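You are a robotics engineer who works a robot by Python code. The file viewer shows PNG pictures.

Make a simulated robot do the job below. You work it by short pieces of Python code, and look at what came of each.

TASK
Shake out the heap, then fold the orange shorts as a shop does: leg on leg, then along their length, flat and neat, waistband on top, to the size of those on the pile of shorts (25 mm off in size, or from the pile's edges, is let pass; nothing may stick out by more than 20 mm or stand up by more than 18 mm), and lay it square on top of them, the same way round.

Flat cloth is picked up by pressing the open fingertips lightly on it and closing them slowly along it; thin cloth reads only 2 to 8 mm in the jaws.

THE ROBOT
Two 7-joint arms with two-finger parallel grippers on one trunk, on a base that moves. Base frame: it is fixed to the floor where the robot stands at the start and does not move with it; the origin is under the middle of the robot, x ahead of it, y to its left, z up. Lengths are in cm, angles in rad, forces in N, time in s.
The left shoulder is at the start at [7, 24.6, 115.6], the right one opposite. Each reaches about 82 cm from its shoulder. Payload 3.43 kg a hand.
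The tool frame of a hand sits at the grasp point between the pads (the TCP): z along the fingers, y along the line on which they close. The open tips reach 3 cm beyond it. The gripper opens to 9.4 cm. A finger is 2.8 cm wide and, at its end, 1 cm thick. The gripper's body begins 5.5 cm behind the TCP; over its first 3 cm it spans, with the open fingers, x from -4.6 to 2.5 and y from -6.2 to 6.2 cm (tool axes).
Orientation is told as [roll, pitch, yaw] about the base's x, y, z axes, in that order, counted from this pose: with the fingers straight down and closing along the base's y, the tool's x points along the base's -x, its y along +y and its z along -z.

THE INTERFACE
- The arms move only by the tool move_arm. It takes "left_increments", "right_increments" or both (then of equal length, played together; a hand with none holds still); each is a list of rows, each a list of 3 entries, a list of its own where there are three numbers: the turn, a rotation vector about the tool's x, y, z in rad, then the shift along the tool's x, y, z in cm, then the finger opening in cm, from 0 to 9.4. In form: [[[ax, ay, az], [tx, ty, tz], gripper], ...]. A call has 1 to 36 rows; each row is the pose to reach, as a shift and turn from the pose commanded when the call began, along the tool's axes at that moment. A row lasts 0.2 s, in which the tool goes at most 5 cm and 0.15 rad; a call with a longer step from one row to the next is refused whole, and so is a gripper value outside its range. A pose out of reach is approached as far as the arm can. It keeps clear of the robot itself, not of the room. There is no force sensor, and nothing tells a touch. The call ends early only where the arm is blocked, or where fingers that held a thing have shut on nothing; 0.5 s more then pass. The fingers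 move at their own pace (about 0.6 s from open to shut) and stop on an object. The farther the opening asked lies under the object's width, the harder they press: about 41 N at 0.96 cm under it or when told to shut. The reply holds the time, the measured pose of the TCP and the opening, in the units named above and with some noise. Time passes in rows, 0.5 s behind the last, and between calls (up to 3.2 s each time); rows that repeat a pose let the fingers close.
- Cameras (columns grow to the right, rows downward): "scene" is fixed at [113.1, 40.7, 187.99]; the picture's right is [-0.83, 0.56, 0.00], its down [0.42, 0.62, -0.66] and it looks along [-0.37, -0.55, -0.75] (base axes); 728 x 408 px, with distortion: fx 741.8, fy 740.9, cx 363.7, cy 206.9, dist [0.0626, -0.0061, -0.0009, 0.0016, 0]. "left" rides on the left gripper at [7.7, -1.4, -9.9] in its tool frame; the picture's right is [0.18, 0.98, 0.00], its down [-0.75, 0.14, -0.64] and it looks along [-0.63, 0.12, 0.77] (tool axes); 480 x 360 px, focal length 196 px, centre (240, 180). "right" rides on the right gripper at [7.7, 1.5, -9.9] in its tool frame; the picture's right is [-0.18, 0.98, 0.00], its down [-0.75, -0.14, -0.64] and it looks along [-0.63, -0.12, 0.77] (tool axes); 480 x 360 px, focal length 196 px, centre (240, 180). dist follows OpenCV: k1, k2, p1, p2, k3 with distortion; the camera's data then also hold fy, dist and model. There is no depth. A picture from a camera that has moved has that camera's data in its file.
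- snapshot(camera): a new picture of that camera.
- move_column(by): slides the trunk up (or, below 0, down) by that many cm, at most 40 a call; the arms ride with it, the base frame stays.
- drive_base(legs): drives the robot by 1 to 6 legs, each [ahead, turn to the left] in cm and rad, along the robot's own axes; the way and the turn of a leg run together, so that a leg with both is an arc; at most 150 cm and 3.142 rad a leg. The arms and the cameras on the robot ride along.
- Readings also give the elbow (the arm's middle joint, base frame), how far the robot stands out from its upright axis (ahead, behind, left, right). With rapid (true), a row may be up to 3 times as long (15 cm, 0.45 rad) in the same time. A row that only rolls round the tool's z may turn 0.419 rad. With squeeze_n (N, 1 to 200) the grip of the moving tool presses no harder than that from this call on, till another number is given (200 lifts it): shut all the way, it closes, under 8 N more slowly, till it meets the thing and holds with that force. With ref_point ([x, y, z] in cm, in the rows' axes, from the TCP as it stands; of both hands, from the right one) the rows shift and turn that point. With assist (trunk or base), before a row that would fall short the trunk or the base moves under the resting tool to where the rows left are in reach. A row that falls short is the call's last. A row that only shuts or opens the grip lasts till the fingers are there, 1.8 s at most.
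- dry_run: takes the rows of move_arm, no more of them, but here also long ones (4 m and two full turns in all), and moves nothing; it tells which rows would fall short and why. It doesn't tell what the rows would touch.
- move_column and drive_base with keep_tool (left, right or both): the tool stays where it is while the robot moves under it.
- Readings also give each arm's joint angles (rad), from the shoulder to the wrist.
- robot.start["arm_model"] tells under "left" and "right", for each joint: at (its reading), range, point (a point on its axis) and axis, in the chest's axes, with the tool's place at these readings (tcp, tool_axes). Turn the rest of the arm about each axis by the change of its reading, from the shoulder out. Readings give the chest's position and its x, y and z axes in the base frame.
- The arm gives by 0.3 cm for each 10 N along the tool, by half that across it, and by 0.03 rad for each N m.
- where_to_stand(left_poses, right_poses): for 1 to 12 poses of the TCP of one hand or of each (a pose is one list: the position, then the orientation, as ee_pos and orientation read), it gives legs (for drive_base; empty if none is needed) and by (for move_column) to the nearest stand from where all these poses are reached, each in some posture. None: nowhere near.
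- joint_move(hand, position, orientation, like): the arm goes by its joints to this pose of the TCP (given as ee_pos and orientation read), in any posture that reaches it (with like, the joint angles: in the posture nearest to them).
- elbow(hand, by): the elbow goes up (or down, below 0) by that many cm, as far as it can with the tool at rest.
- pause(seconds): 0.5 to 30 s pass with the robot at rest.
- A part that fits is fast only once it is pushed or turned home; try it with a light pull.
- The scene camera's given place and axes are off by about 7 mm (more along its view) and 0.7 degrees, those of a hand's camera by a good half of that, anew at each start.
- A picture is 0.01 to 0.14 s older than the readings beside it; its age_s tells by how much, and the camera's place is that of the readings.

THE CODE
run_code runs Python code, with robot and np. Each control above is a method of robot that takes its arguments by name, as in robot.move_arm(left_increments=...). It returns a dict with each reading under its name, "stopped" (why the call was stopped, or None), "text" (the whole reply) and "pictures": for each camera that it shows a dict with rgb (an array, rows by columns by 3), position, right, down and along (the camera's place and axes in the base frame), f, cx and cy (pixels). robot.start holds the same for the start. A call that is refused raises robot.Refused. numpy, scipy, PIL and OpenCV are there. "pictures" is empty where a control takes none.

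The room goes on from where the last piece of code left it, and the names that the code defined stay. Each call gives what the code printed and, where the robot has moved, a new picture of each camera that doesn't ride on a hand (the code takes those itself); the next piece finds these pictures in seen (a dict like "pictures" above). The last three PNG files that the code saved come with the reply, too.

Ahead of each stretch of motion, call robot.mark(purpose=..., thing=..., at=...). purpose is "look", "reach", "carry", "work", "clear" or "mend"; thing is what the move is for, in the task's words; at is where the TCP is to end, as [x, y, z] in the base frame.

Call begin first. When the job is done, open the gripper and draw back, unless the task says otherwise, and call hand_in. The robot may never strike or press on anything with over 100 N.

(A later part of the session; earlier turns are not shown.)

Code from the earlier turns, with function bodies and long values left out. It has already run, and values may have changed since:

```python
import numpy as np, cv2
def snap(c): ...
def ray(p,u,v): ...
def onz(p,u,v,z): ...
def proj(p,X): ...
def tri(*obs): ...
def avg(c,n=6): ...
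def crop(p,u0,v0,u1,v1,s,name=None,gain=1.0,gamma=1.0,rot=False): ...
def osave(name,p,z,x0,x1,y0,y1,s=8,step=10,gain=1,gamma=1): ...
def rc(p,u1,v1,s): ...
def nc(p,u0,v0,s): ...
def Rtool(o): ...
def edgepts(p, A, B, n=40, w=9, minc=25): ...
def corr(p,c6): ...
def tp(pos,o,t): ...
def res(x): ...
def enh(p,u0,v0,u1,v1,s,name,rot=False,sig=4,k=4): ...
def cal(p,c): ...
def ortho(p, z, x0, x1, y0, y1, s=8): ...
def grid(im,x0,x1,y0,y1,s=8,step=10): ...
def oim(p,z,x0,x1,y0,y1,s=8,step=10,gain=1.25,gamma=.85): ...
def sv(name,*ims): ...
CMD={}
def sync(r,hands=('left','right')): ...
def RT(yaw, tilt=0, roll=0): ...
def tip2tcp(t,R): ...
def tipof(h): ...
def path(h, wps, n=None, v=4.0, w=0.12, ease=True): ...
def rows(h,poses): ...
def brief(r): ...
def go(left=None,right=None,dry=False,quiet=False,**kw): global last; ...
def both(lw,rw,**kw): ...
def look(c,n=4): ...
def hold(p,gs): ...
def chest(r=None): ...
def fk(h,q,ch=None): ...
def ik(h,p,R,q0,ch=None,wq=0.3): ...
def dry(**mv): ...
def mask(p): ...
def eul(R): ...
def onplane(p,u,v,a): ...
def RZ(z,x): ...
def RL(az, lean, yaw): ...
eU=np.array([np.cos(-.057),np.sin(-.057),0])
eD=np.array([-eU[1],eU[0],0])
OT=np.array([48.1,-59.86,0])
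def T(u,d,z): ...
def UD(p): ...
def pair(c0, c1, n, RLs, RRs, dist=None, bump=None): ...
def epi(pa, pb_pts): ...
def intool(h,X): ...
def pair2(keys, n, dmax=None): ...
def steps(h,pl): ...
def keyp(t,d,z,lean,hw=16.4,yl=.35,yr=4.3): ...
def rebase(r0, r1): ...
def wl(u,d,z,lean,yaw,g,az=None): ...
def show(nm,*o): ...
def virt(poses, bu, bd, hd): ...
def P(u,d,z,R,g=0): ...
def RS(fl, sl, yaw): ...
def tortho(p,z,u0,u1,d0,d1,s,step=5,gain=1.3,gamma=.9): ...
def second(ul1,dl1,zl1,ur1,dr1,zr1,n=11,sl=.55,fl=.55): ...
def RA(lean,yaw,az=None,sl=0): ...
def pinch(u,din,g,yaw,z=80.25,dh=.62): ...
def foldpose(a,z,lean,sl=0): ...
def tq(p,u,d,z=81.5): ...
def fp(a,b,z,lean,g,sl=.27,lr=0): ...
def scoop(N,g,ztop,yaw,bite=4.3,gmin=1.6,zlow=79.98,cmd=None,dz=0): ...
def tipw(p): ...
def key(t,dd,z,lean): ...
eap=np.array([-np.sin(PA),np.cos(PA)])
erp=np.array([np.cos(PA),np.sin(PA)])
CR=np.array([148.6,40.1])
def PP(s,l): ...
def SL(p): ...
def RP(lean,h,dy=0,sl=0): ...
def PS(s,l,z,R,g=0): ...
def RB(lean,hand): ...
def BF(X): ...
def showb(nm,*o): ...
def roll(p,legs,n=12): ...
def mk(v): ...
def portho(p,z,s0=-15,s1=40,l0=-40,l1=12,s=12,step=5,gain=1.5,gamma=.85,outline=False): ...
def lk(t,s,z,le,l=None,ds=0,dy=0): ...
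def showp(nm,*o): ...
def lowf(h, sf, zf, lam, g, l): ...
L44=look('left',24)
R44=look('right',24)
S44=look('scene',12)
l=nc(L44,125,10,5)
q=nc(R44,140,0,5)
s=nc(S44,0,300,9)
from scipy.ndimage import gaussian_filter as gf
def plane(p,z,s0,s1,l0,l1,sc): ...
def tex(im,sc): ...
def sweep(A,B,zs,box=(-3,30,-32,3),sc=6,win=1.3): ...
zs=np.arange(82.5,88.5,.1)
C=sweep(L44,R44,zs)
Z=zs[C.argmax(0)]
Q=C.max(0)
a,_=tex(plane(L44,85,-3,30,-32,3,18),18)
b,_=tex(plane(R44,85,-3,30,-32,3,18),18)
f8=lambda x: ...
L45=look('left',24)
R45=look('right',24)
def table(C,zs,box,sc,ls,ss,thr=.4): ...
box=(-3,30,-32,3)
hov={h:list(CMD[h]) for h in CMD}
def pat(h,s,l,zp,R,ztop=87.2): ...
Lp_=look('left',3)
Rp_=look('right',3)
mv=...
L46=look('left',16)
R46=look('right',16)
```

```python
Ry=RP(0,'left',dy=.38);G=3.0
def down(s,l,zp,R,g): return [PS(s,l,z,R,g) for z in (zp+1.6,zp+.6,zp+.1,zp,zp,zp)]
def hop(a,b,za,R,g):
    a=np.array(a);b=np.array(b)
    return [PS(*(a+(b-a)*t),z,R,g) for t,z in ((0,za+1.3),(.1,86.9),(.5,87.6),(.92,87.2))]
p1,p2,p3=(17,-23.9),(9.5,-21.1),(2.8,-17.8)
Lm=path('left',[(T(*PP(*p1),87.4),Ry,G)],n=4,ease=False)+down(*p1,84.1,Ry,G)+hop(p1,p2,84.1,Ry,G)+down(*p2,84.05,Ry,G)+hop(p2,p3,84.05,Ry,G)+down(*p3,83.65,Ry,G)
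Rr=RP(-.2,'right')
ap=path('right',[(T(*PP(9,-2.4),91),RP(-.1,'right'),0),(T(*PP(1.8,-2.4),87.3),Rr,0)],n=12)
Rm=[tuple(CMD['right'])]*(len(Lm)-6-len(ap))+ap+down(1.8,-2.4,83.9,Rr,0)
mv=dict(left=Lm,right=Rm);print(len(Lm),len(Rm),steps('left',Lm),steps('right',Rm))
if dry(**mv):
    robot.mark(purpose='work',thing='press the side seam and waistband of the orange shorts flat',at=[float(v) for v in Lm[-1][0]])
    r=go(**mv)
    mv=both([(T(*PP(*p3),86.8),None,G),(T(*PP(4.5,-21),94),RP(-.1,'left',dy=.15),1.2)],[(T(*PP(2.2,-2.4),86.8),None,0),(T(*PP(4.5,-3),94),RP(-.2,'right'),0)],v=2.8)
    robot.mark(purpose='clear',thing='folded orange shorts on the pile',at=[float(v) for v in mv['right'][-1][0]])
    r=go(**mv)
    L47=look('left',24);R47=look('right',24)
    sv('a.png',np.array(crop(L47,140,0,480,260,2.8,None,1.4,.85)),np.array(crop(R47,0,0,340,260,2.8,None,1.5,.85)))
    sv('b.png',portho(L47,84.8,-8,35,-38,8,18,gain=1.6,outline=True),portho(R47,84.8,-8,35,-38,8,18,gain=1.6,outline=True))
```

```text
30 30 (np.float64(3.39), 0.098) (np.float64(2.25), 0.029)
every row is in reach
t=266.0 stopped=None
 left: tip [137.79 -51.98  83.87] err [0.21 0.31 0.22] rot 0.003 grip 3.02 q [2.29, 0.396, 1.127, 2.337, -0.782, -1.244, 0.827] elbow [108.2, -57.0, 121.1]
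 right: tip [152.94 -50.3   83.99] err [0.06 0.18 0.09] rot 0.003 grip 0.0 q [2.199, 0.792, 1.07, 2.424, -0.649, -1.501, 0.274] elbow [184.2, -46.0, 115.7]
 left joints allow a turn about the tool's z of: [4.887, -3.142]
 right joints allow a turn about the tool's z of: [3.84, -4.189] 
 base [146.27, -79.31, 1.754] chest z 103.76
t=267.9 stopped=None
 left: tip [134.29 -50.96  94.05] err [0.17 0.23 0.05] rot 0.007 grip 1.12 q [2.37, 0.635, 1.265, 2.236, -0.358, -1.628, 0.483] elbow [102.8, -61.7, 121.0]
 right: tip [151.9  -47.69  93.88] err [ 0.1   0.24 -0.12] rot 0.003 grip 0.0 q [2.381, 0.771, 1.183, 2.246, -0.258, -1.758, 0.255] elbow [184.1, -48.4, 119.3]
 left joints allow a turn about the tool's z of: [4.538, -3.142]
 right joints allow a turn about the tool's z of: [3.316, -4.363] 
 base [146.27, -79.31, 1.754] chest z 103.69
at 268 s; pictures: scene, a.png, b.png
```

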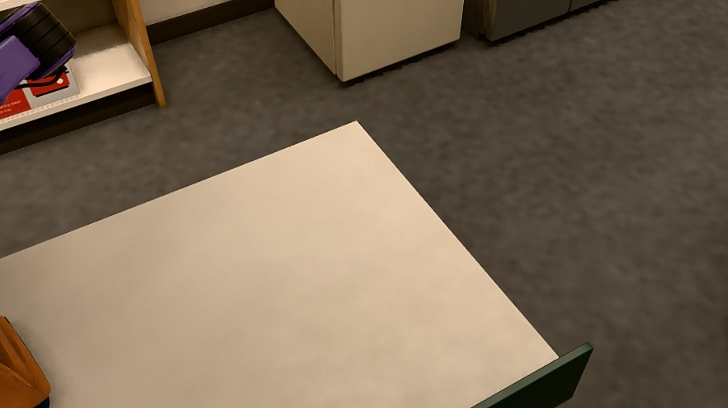

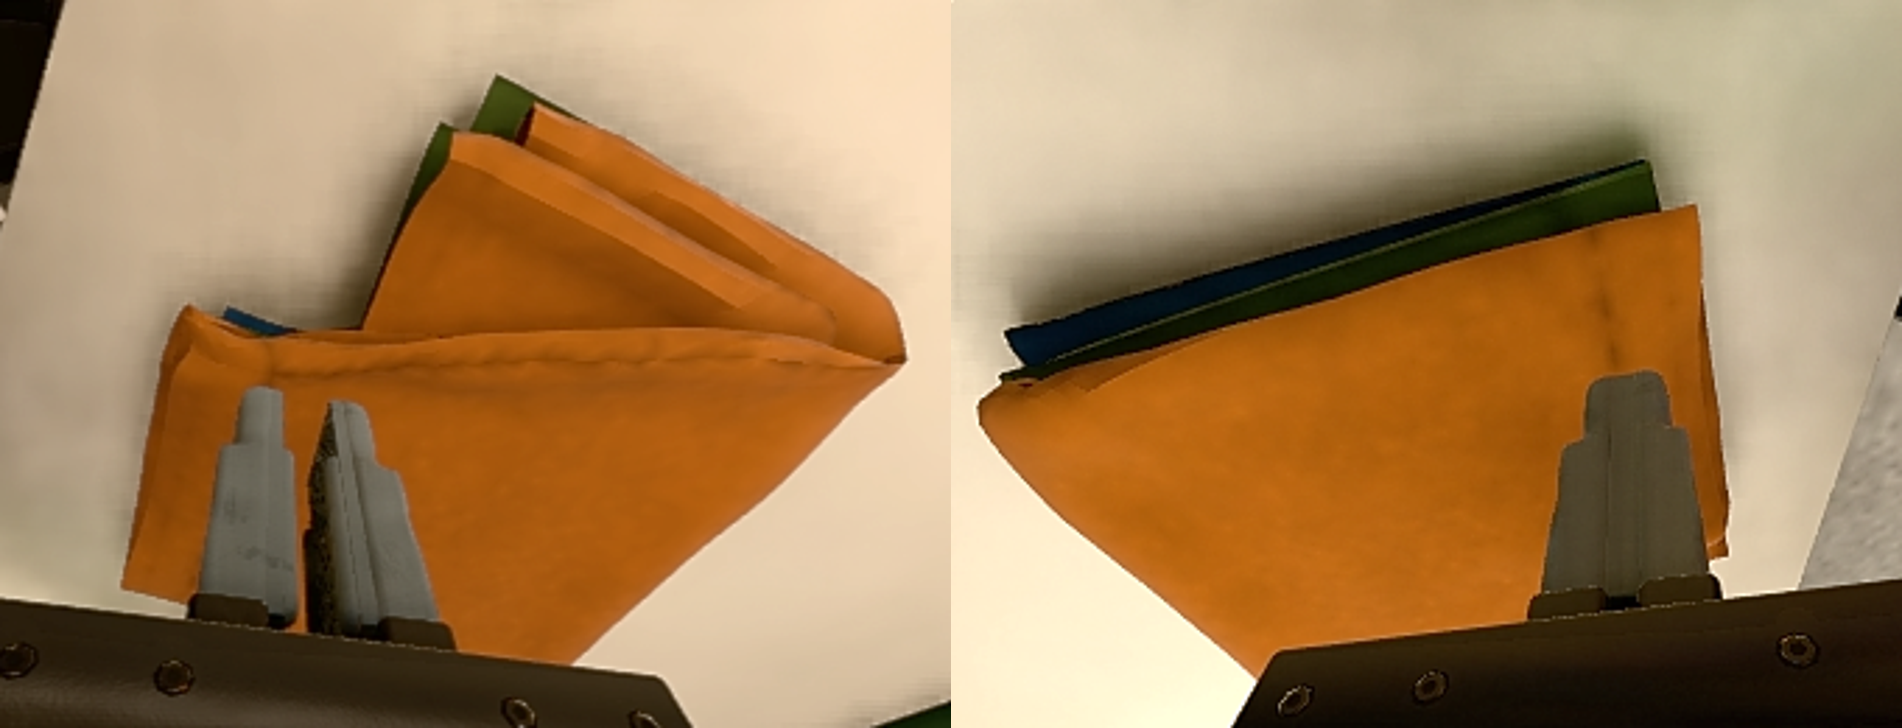

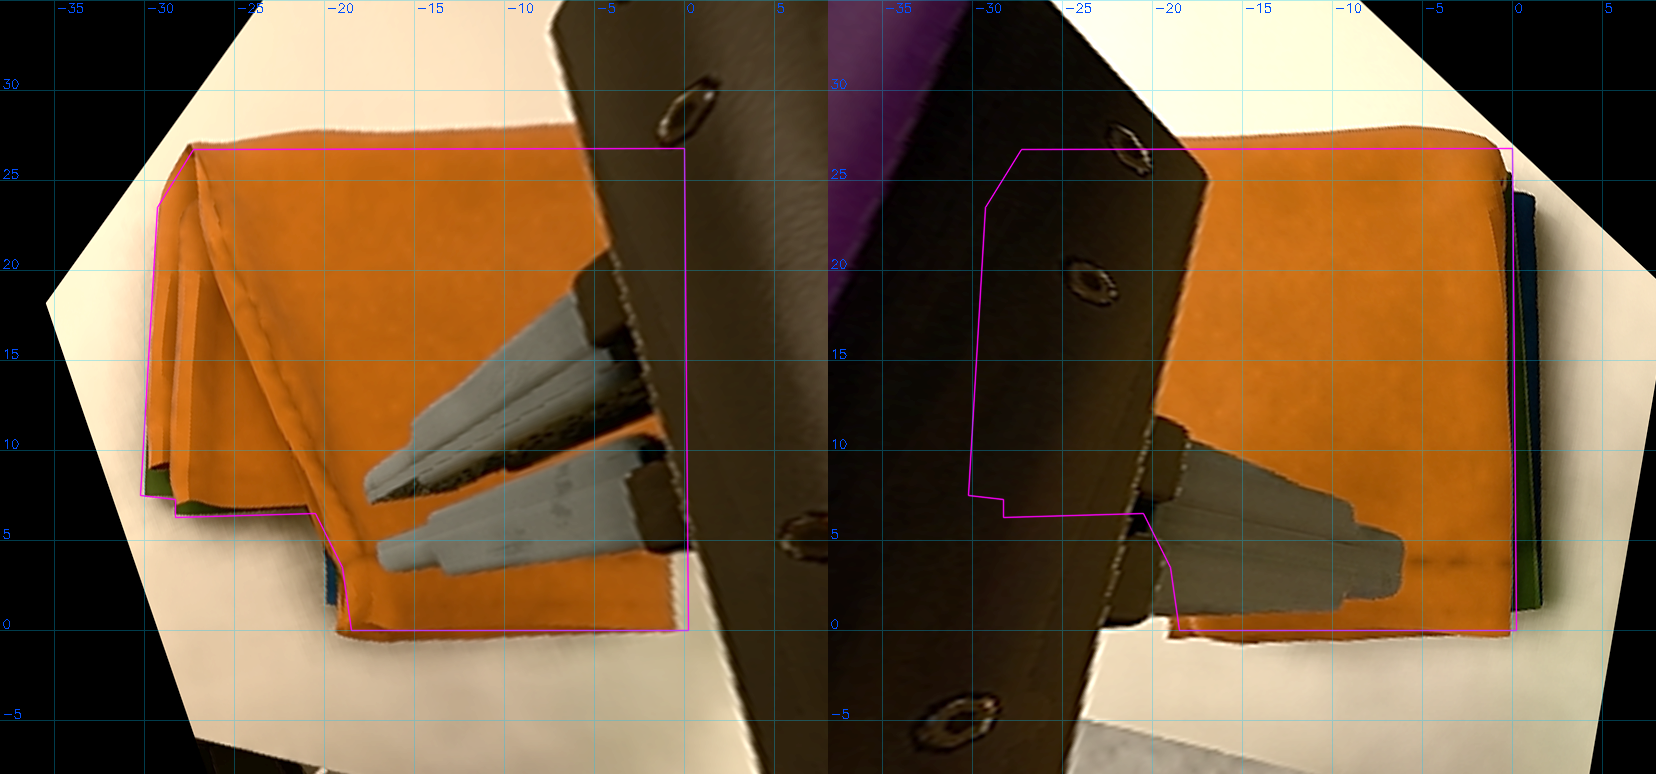

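```python
mv=both([(T(*PP(12,-27),105),RP(0,'left'),8)],[(T(*PP(12,-1.5),105),RP(0,'right'),8)],v=3.5)
print(len(mv['left']),steps('left',mv['left']),steps('right',mv['right']))
robot.mark(purpose='clear',thing='folded orange shorts on the pile',at=[float(v) for v in mv['right'][-1][0]])
r=go(**mv)
L48=look('left',24);R48=look('right',24)
sv('a.png',np.array(crop(L48,100,0,400,240,3,None,1.4,.85)),np.array(crop(R48,80,0,380,240,3,None,1.4,.85)))
sv('b.png',portho(L48,84.6,-8,35,-38,8,18,gain=1.6,outline=True),portho(R48,84.6,-8,35,-38,8,18,gain=1.6,outline=True))
print('left cam pair');table(sweep(L47,L48,zs,win=.9),zs,box,6,np.arange(-29,-13,1.),np.arange(27,-1,-1.5),.5)
print('right cam pair');table(sweep(R47,R48,zs,win=.9),zs,box,6,np.arange(-15,0,1.),np.arange(27,-1,-1.5),.5)
print('both');table(sweep(L48,R48,zs,win=1.1),zs,box,6,np.arange(-28,0,2.),np.arange(26,-1,-2),.5)
```

```text
6 (np.float64(3.11), 0.039) (np.float64(2.83), 0.043)
t=269.7 stopped=None
 left: tip [126.99 -44.69 105.  ] err [0.14 0.22 0.  ] rot 0.003 grip 7.99 q [2.494, 0.738, 1.276, 1.953, -0.143, -2.042, 0.262] elbow [100.9, -65.3, 121.9]
 right: tip [152.05 -40.07 104.89] err [ 0.13  0.22 -0.11] rot 0.003 grip 7.99 q [2.532, 0.733, 1.229, 1.955, -0.14, -2.014, 0.222] elbow [183.6, -50.8, 122.4]
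 left joints allow a turn about the tool's z of: [4.014, -3.142]
 right joints allow a turn about the tool's z of: [3.142, -4.014] 
 base [146.27, -79.31, 1.754] chest z 103.79
left cam pair
      -29.0 -28.0 -27.0 -26.0 -25.0 -24.0 -23.0 -22.0 -21.0 -20.0 -19.0 -18.0 -17.0 -16.0 -15.0 -14.0
27.0      .  83.4     .  84.8  84.9  85.1  85.2  85.4  85.5  85.5  85.3     .     .     .     .     .
25.5   83.2  83.7  85.4  85.3  85.2  85.1  85.1  85.2  85.2  85.5  85.6  85.6  85.6  85.6  85.5  85.5
24.0   83.8  83.8  84.1  85.0  85.1  85.1  85.0  84.9  85.0  85.2  85.3  85.3  85.3  85.3  85.5  85.5
22.5   84.0  84.1  84.3  85.4  85.4  85.1  84.9  84.8  84.8  85.0  85.0  85.0  85.1  85.1  85.0  85.0
21.0   83.8  84.2  84.2  85.4  85.5  85.3  84.9  84.8  84.8  84.8  84.8  84.9  84.9  84.9  85.0  85.0
19.5   84.2  84.3  84.3  85.4  85.6  85.6  85.3  84.9  84.8  84.8  84.8  84.8  84.9  84.9  85.0  85.0
18.0   84.1  84.2  84.7  85.3  85.9  85.7  85.6  85.2  85.0  84.9  84.9  84.8  84.9  85.0  84.9  84.8
16.5   84.2  84.6  84.8  85.1  85.9  85.9  85.8  85.5  85.2  85.0  84.9  84.8  84.8  84.9  84.9  84.9
15.0   84.4  84.8  85.0  85.1  86.1  86.1  85.7  85.7  85.2  84.9  84.8  84.6  84.6  84.7  85.0  84.9
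13.5   84.6  84.9  85.0  84.9  84.8  86.1  85.9  85.7  85.6  85.2  84.9  84.8  84.9  84.9  84.7  84.9
12.0   84.6  84.9  85.0  84.8  84.4  86.4  85.9  85.7  85.7  85.5  85.0  84.9  84.9  84.8     .     .
10.5   84.4  84.9  85.0  84.8  84.4  86.9  86.3  86.1  85.9  85.6  85.2  84.8  84.6  84.5     .     .
 9.0      .  85.0  85.2  84.8  84.5  84.5  87.3  86.7  86.3  86.1  85.4  85.0  83.7     .     .     .
 7.5      .     .  84.6  84.5  84.4  84.4  87.4  86.7  86.1  85.9  85.4  85.0  84.3  83.4  82.7     .
 6.0      .     .     .     .     .     .     .     .  85.9  85.9  85.8  85.1  84.5  84.1  83.6     .
 4.5      .     .     .     .     .     .     .     .     .  85.7  85.0  85.3  83.8     .     .     .
 3.0      .     .     .     .     .     .     .     .     .     .  85.7  85.7  83.6     .     .     .
 1.5      .     .     .     .     .     .     .     .     .     .  84.5  84.2  87.5  85.4     .     .
 0.0      .     .     .     .     .     .     .     .     .     .     .  83.9  85.4  84.9  83.8     .
right cam pair
      -15.0 -14.0 -13.0 -12.0 -11.0 -10.0  -9.0  -8.0  -7.0  -6.0  -5.0  -4.0  -3.0  -2.0  -1.0
27.0      .     .     .     .     .  84.6  85.4  85.5  85.5  85.7  85.8  85.7  85.5  82.5     .
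25.5      .     .     .     .     .  85.2  85.7  85.6  85.6  85.7  85.9  86.0  86.0  85.7  85.7
24.0   85.2  85.2  85.3  85.3  85.4  85.3  85.3  85.4  85.5  85.7  85.7  85.7  86.0  86.2  86.2
22.5   85.1  85.1  85.2  85.3  85.2  85.0  85.0  85.1  85.2  85.4  85.5  85.7  85.9  86.3  86.3
21.0   85.0  85.0  85.0  85.0  85.0  85.0  85.0  84.9  85.0  84.9  84.9  84.9  85.0  85.0  85.8
19.5   85.0  85.0  85.0  85.0  85.0  85.1  85.0  85.0  84.9  84.9  84.9  84.9  85.0  85.2  84.7
18.0   84.8  84.9  85.0  84.9  84.9  85.0  85.0  84.9  84.9  84.9  84.9  84.9  85.0  84.8  84.8
16.5   84.8  84.8  84.8  84.8  84.9  85.0  85.0  84.9  85.0  85.0  85.0  85.0  85.2  85.2  85.0
15.0   84.8  84.8  84.8  84.8  84.9  85.0  84.9  84.9  85.1  85.1  85.2  85.2  85.2  85.3  85.4
13.5   85.1  85.1  85.0  84.9  85.0  85.0  84.9  84.9  85.0  85.1  85.2  84.8  85.0  85.3  85.7
12.0   85.0  85.0  85.1  85.0  84.9  84.9  85.1  85.1  85.1  85.2  85.2  84.8  85.1  85.6  86.2
10.5   85.1  85.2  85.2  85.0  84.8  84.9  85.0  85.1  85.1  84.9  84.8  84.7  84.7  85.2  85.2
 9.0      .     .  85.4     .  84.9  84.9  84.9  85.2  84.9  84.6  84.6  84.6  84.7  84.7  84.7
 7.5      .     .     .     .     .  84.6  84.4  84.4  84.4  84.5  84.6  84.8  84.5  84.5  84.3
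 6.0      .     .     .     .     .     .  83.0  84.0  84.2  84.4  84.7  85.0  84.9  84.1  83.7
 4.5      .     .     .     .     .     .     .     .  83.3  85.2  85.0  85.0  84.5  84.2  83.7
 3.0      .     .     .     .     .     .     .     .  83.3  84.6  84.8  84.6  84.5  84.5  83.7
 1.5      .     .     .     .     .     .  83.4  83.5  83.5  84.1  84.7  84.7  85.1  85.1  82.9
 0.0      .     .     .     .  82.9  84.4  83.5  83.5  83.5  84.1  84.7  84.7  84.6  85.1  84.5
both
      -28.0 -26.0 -24.0 -22.0 -20.0 -18.0 -16.0 -14.0 -12.0 -10.0  -8.0  -6.0  -4.0  -2.0
26.0      .     .  85.1  85.2     .     .     .     .     .     .  85.5  85.5  85.8  85.7
24.0      .  85.3  85.2  85.1  85.2  85.2  85.1  85.2  85.0  85.0  85.2  85.2  85.6  85.6
22.0      .  85.4  85.4  85.0  85.0  85.0  85.0  85.1  85.0  85.0  84.9  84.9     .  85.3
20.0   83.3  82.9  85.4  85.1  84.9  84.9  84.9  85.0  84.9  84.9  84.9  84.9  85.0  85.2
18.0   85.1  85.2  85.2  85.2  84.9  84.9  84.9  84.9  84.9  84.8  85.0  84.9  85.0  85.0
16.0   85.2  85.3  85.4  85.7  85.0  84.8  84.8  84.9  84.9  84.9  85.0  84.9  85.0  85.0
14.0   85.3     .  85.6  85.7  85.0  84.9  84.8  84.9  84.9  85.0  84.9  84.9  84.9  85.0
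12.0   84.8  87.0     .  85.7  85.0  84.9  84.9  85.0  84.9  84.9  84.9  85.0  84.9  84.9
10.0   85.2  84.8  85.5  85.7  84.9  85.0  85.0  84.9  84.9  84.8  84.8  85.0  84.9  84.8
 8.0      .  84.8  88.0  85.7  85.7  85.2  85.0  84.7  84.7     .  84.5  84.6  84.8  84.7
 6.0      .     .     .     .     .  85.4  85.1  84.5  84.3  84.0     .     .  84.5  84.5
 4.0      .     .     .     .     .  82.5     .     .     .     .     .     .     .     .
 2.0      .     .     .     .     .     .     .     .     .     .     .     .     .     .
 0.0      .     .     .     .     .     .     .     .     .     .     .     .     .     .
at 270 s; pictures: scene, a.png, b.png
```

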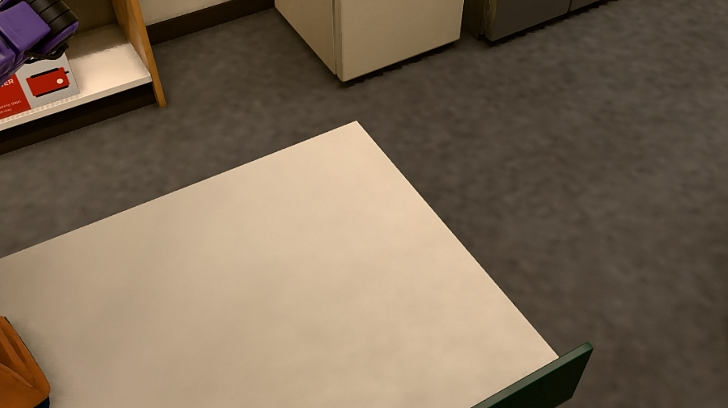

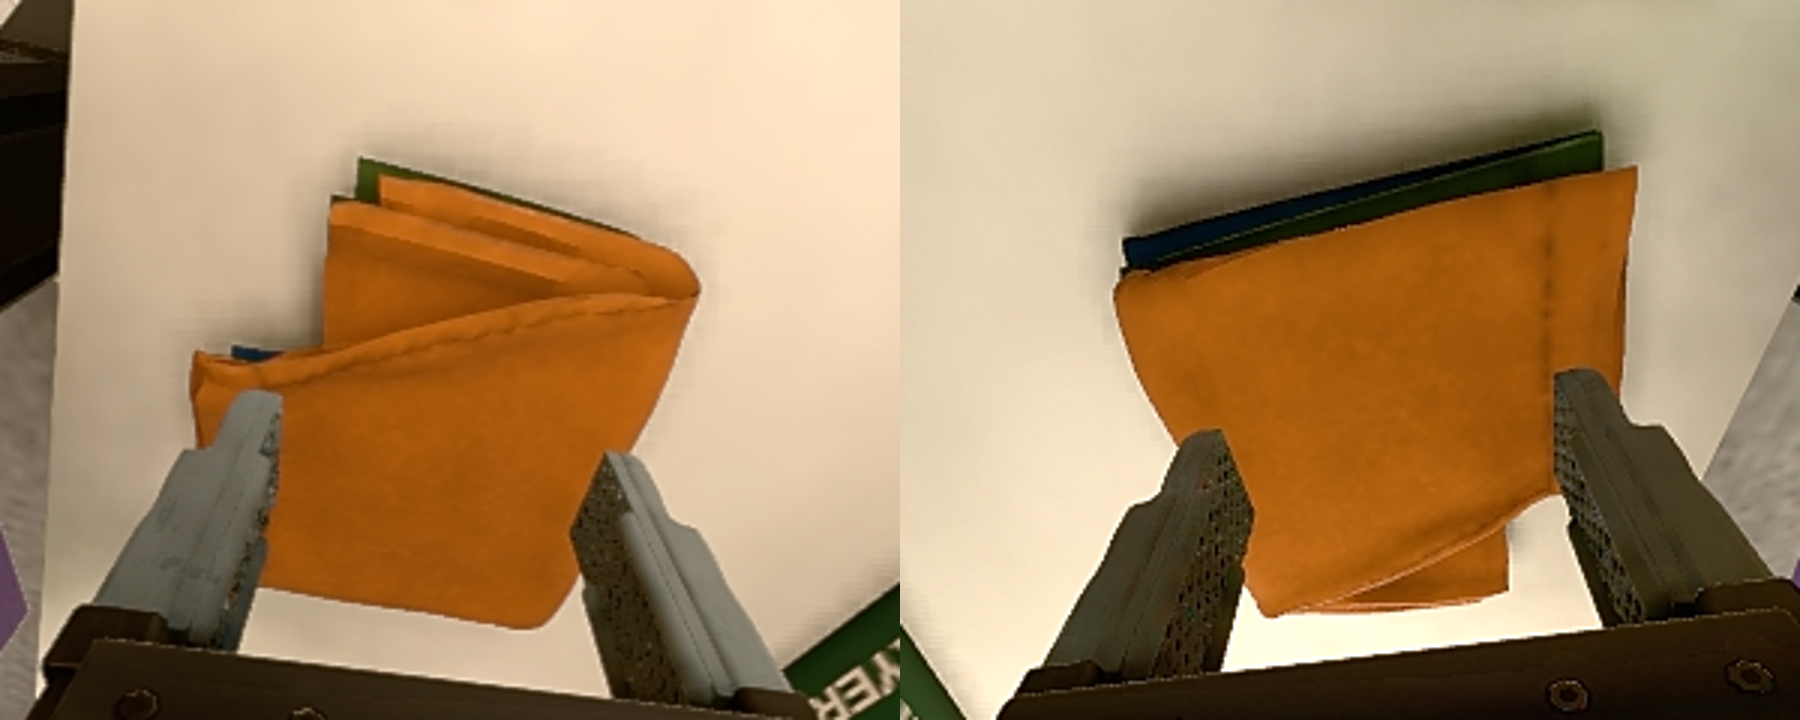

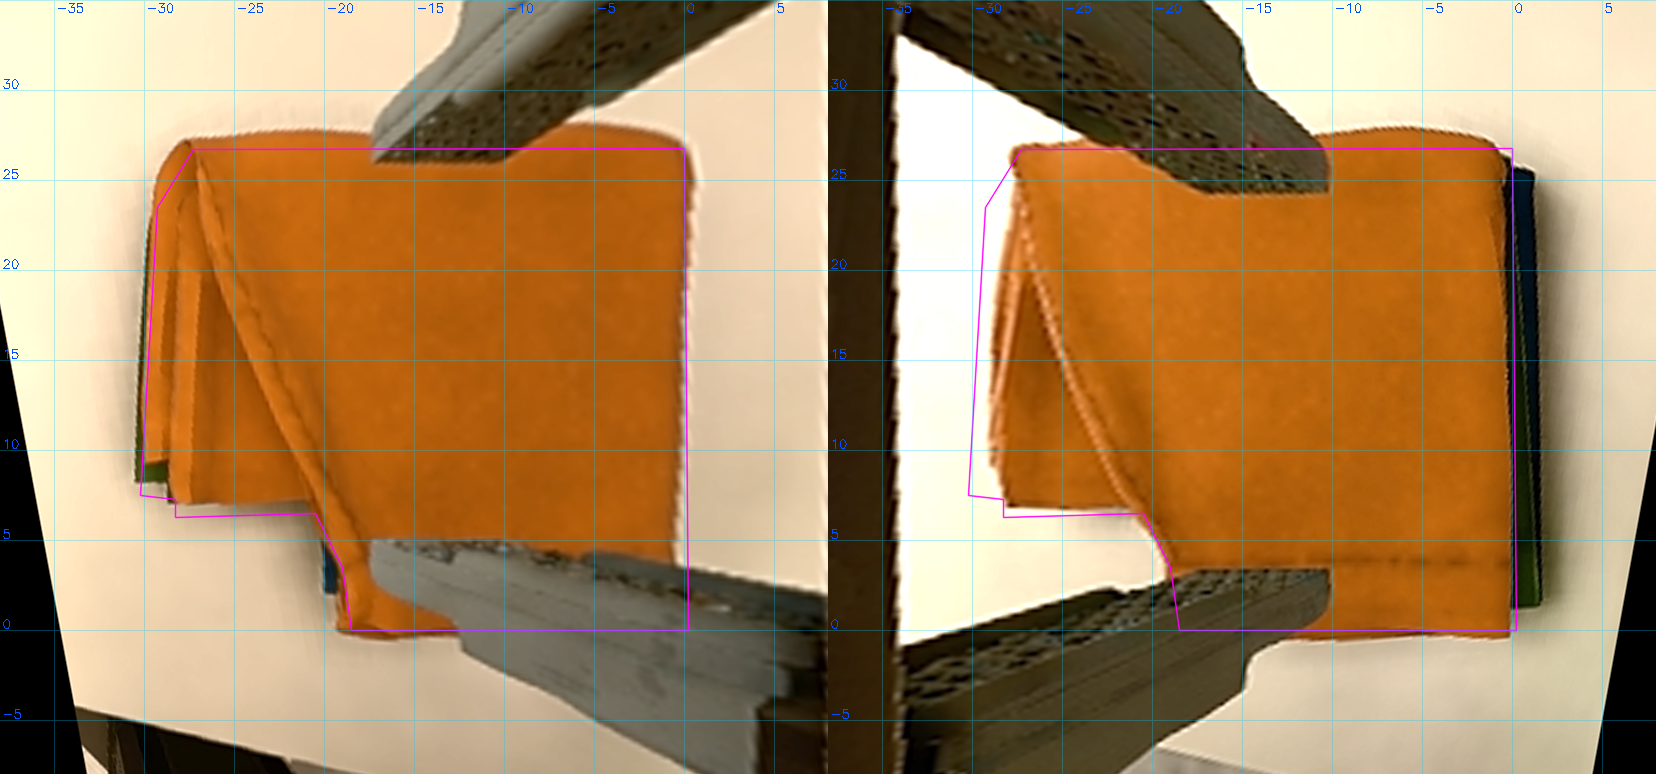

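Request:
hand_in()

```text
Handed in.
```

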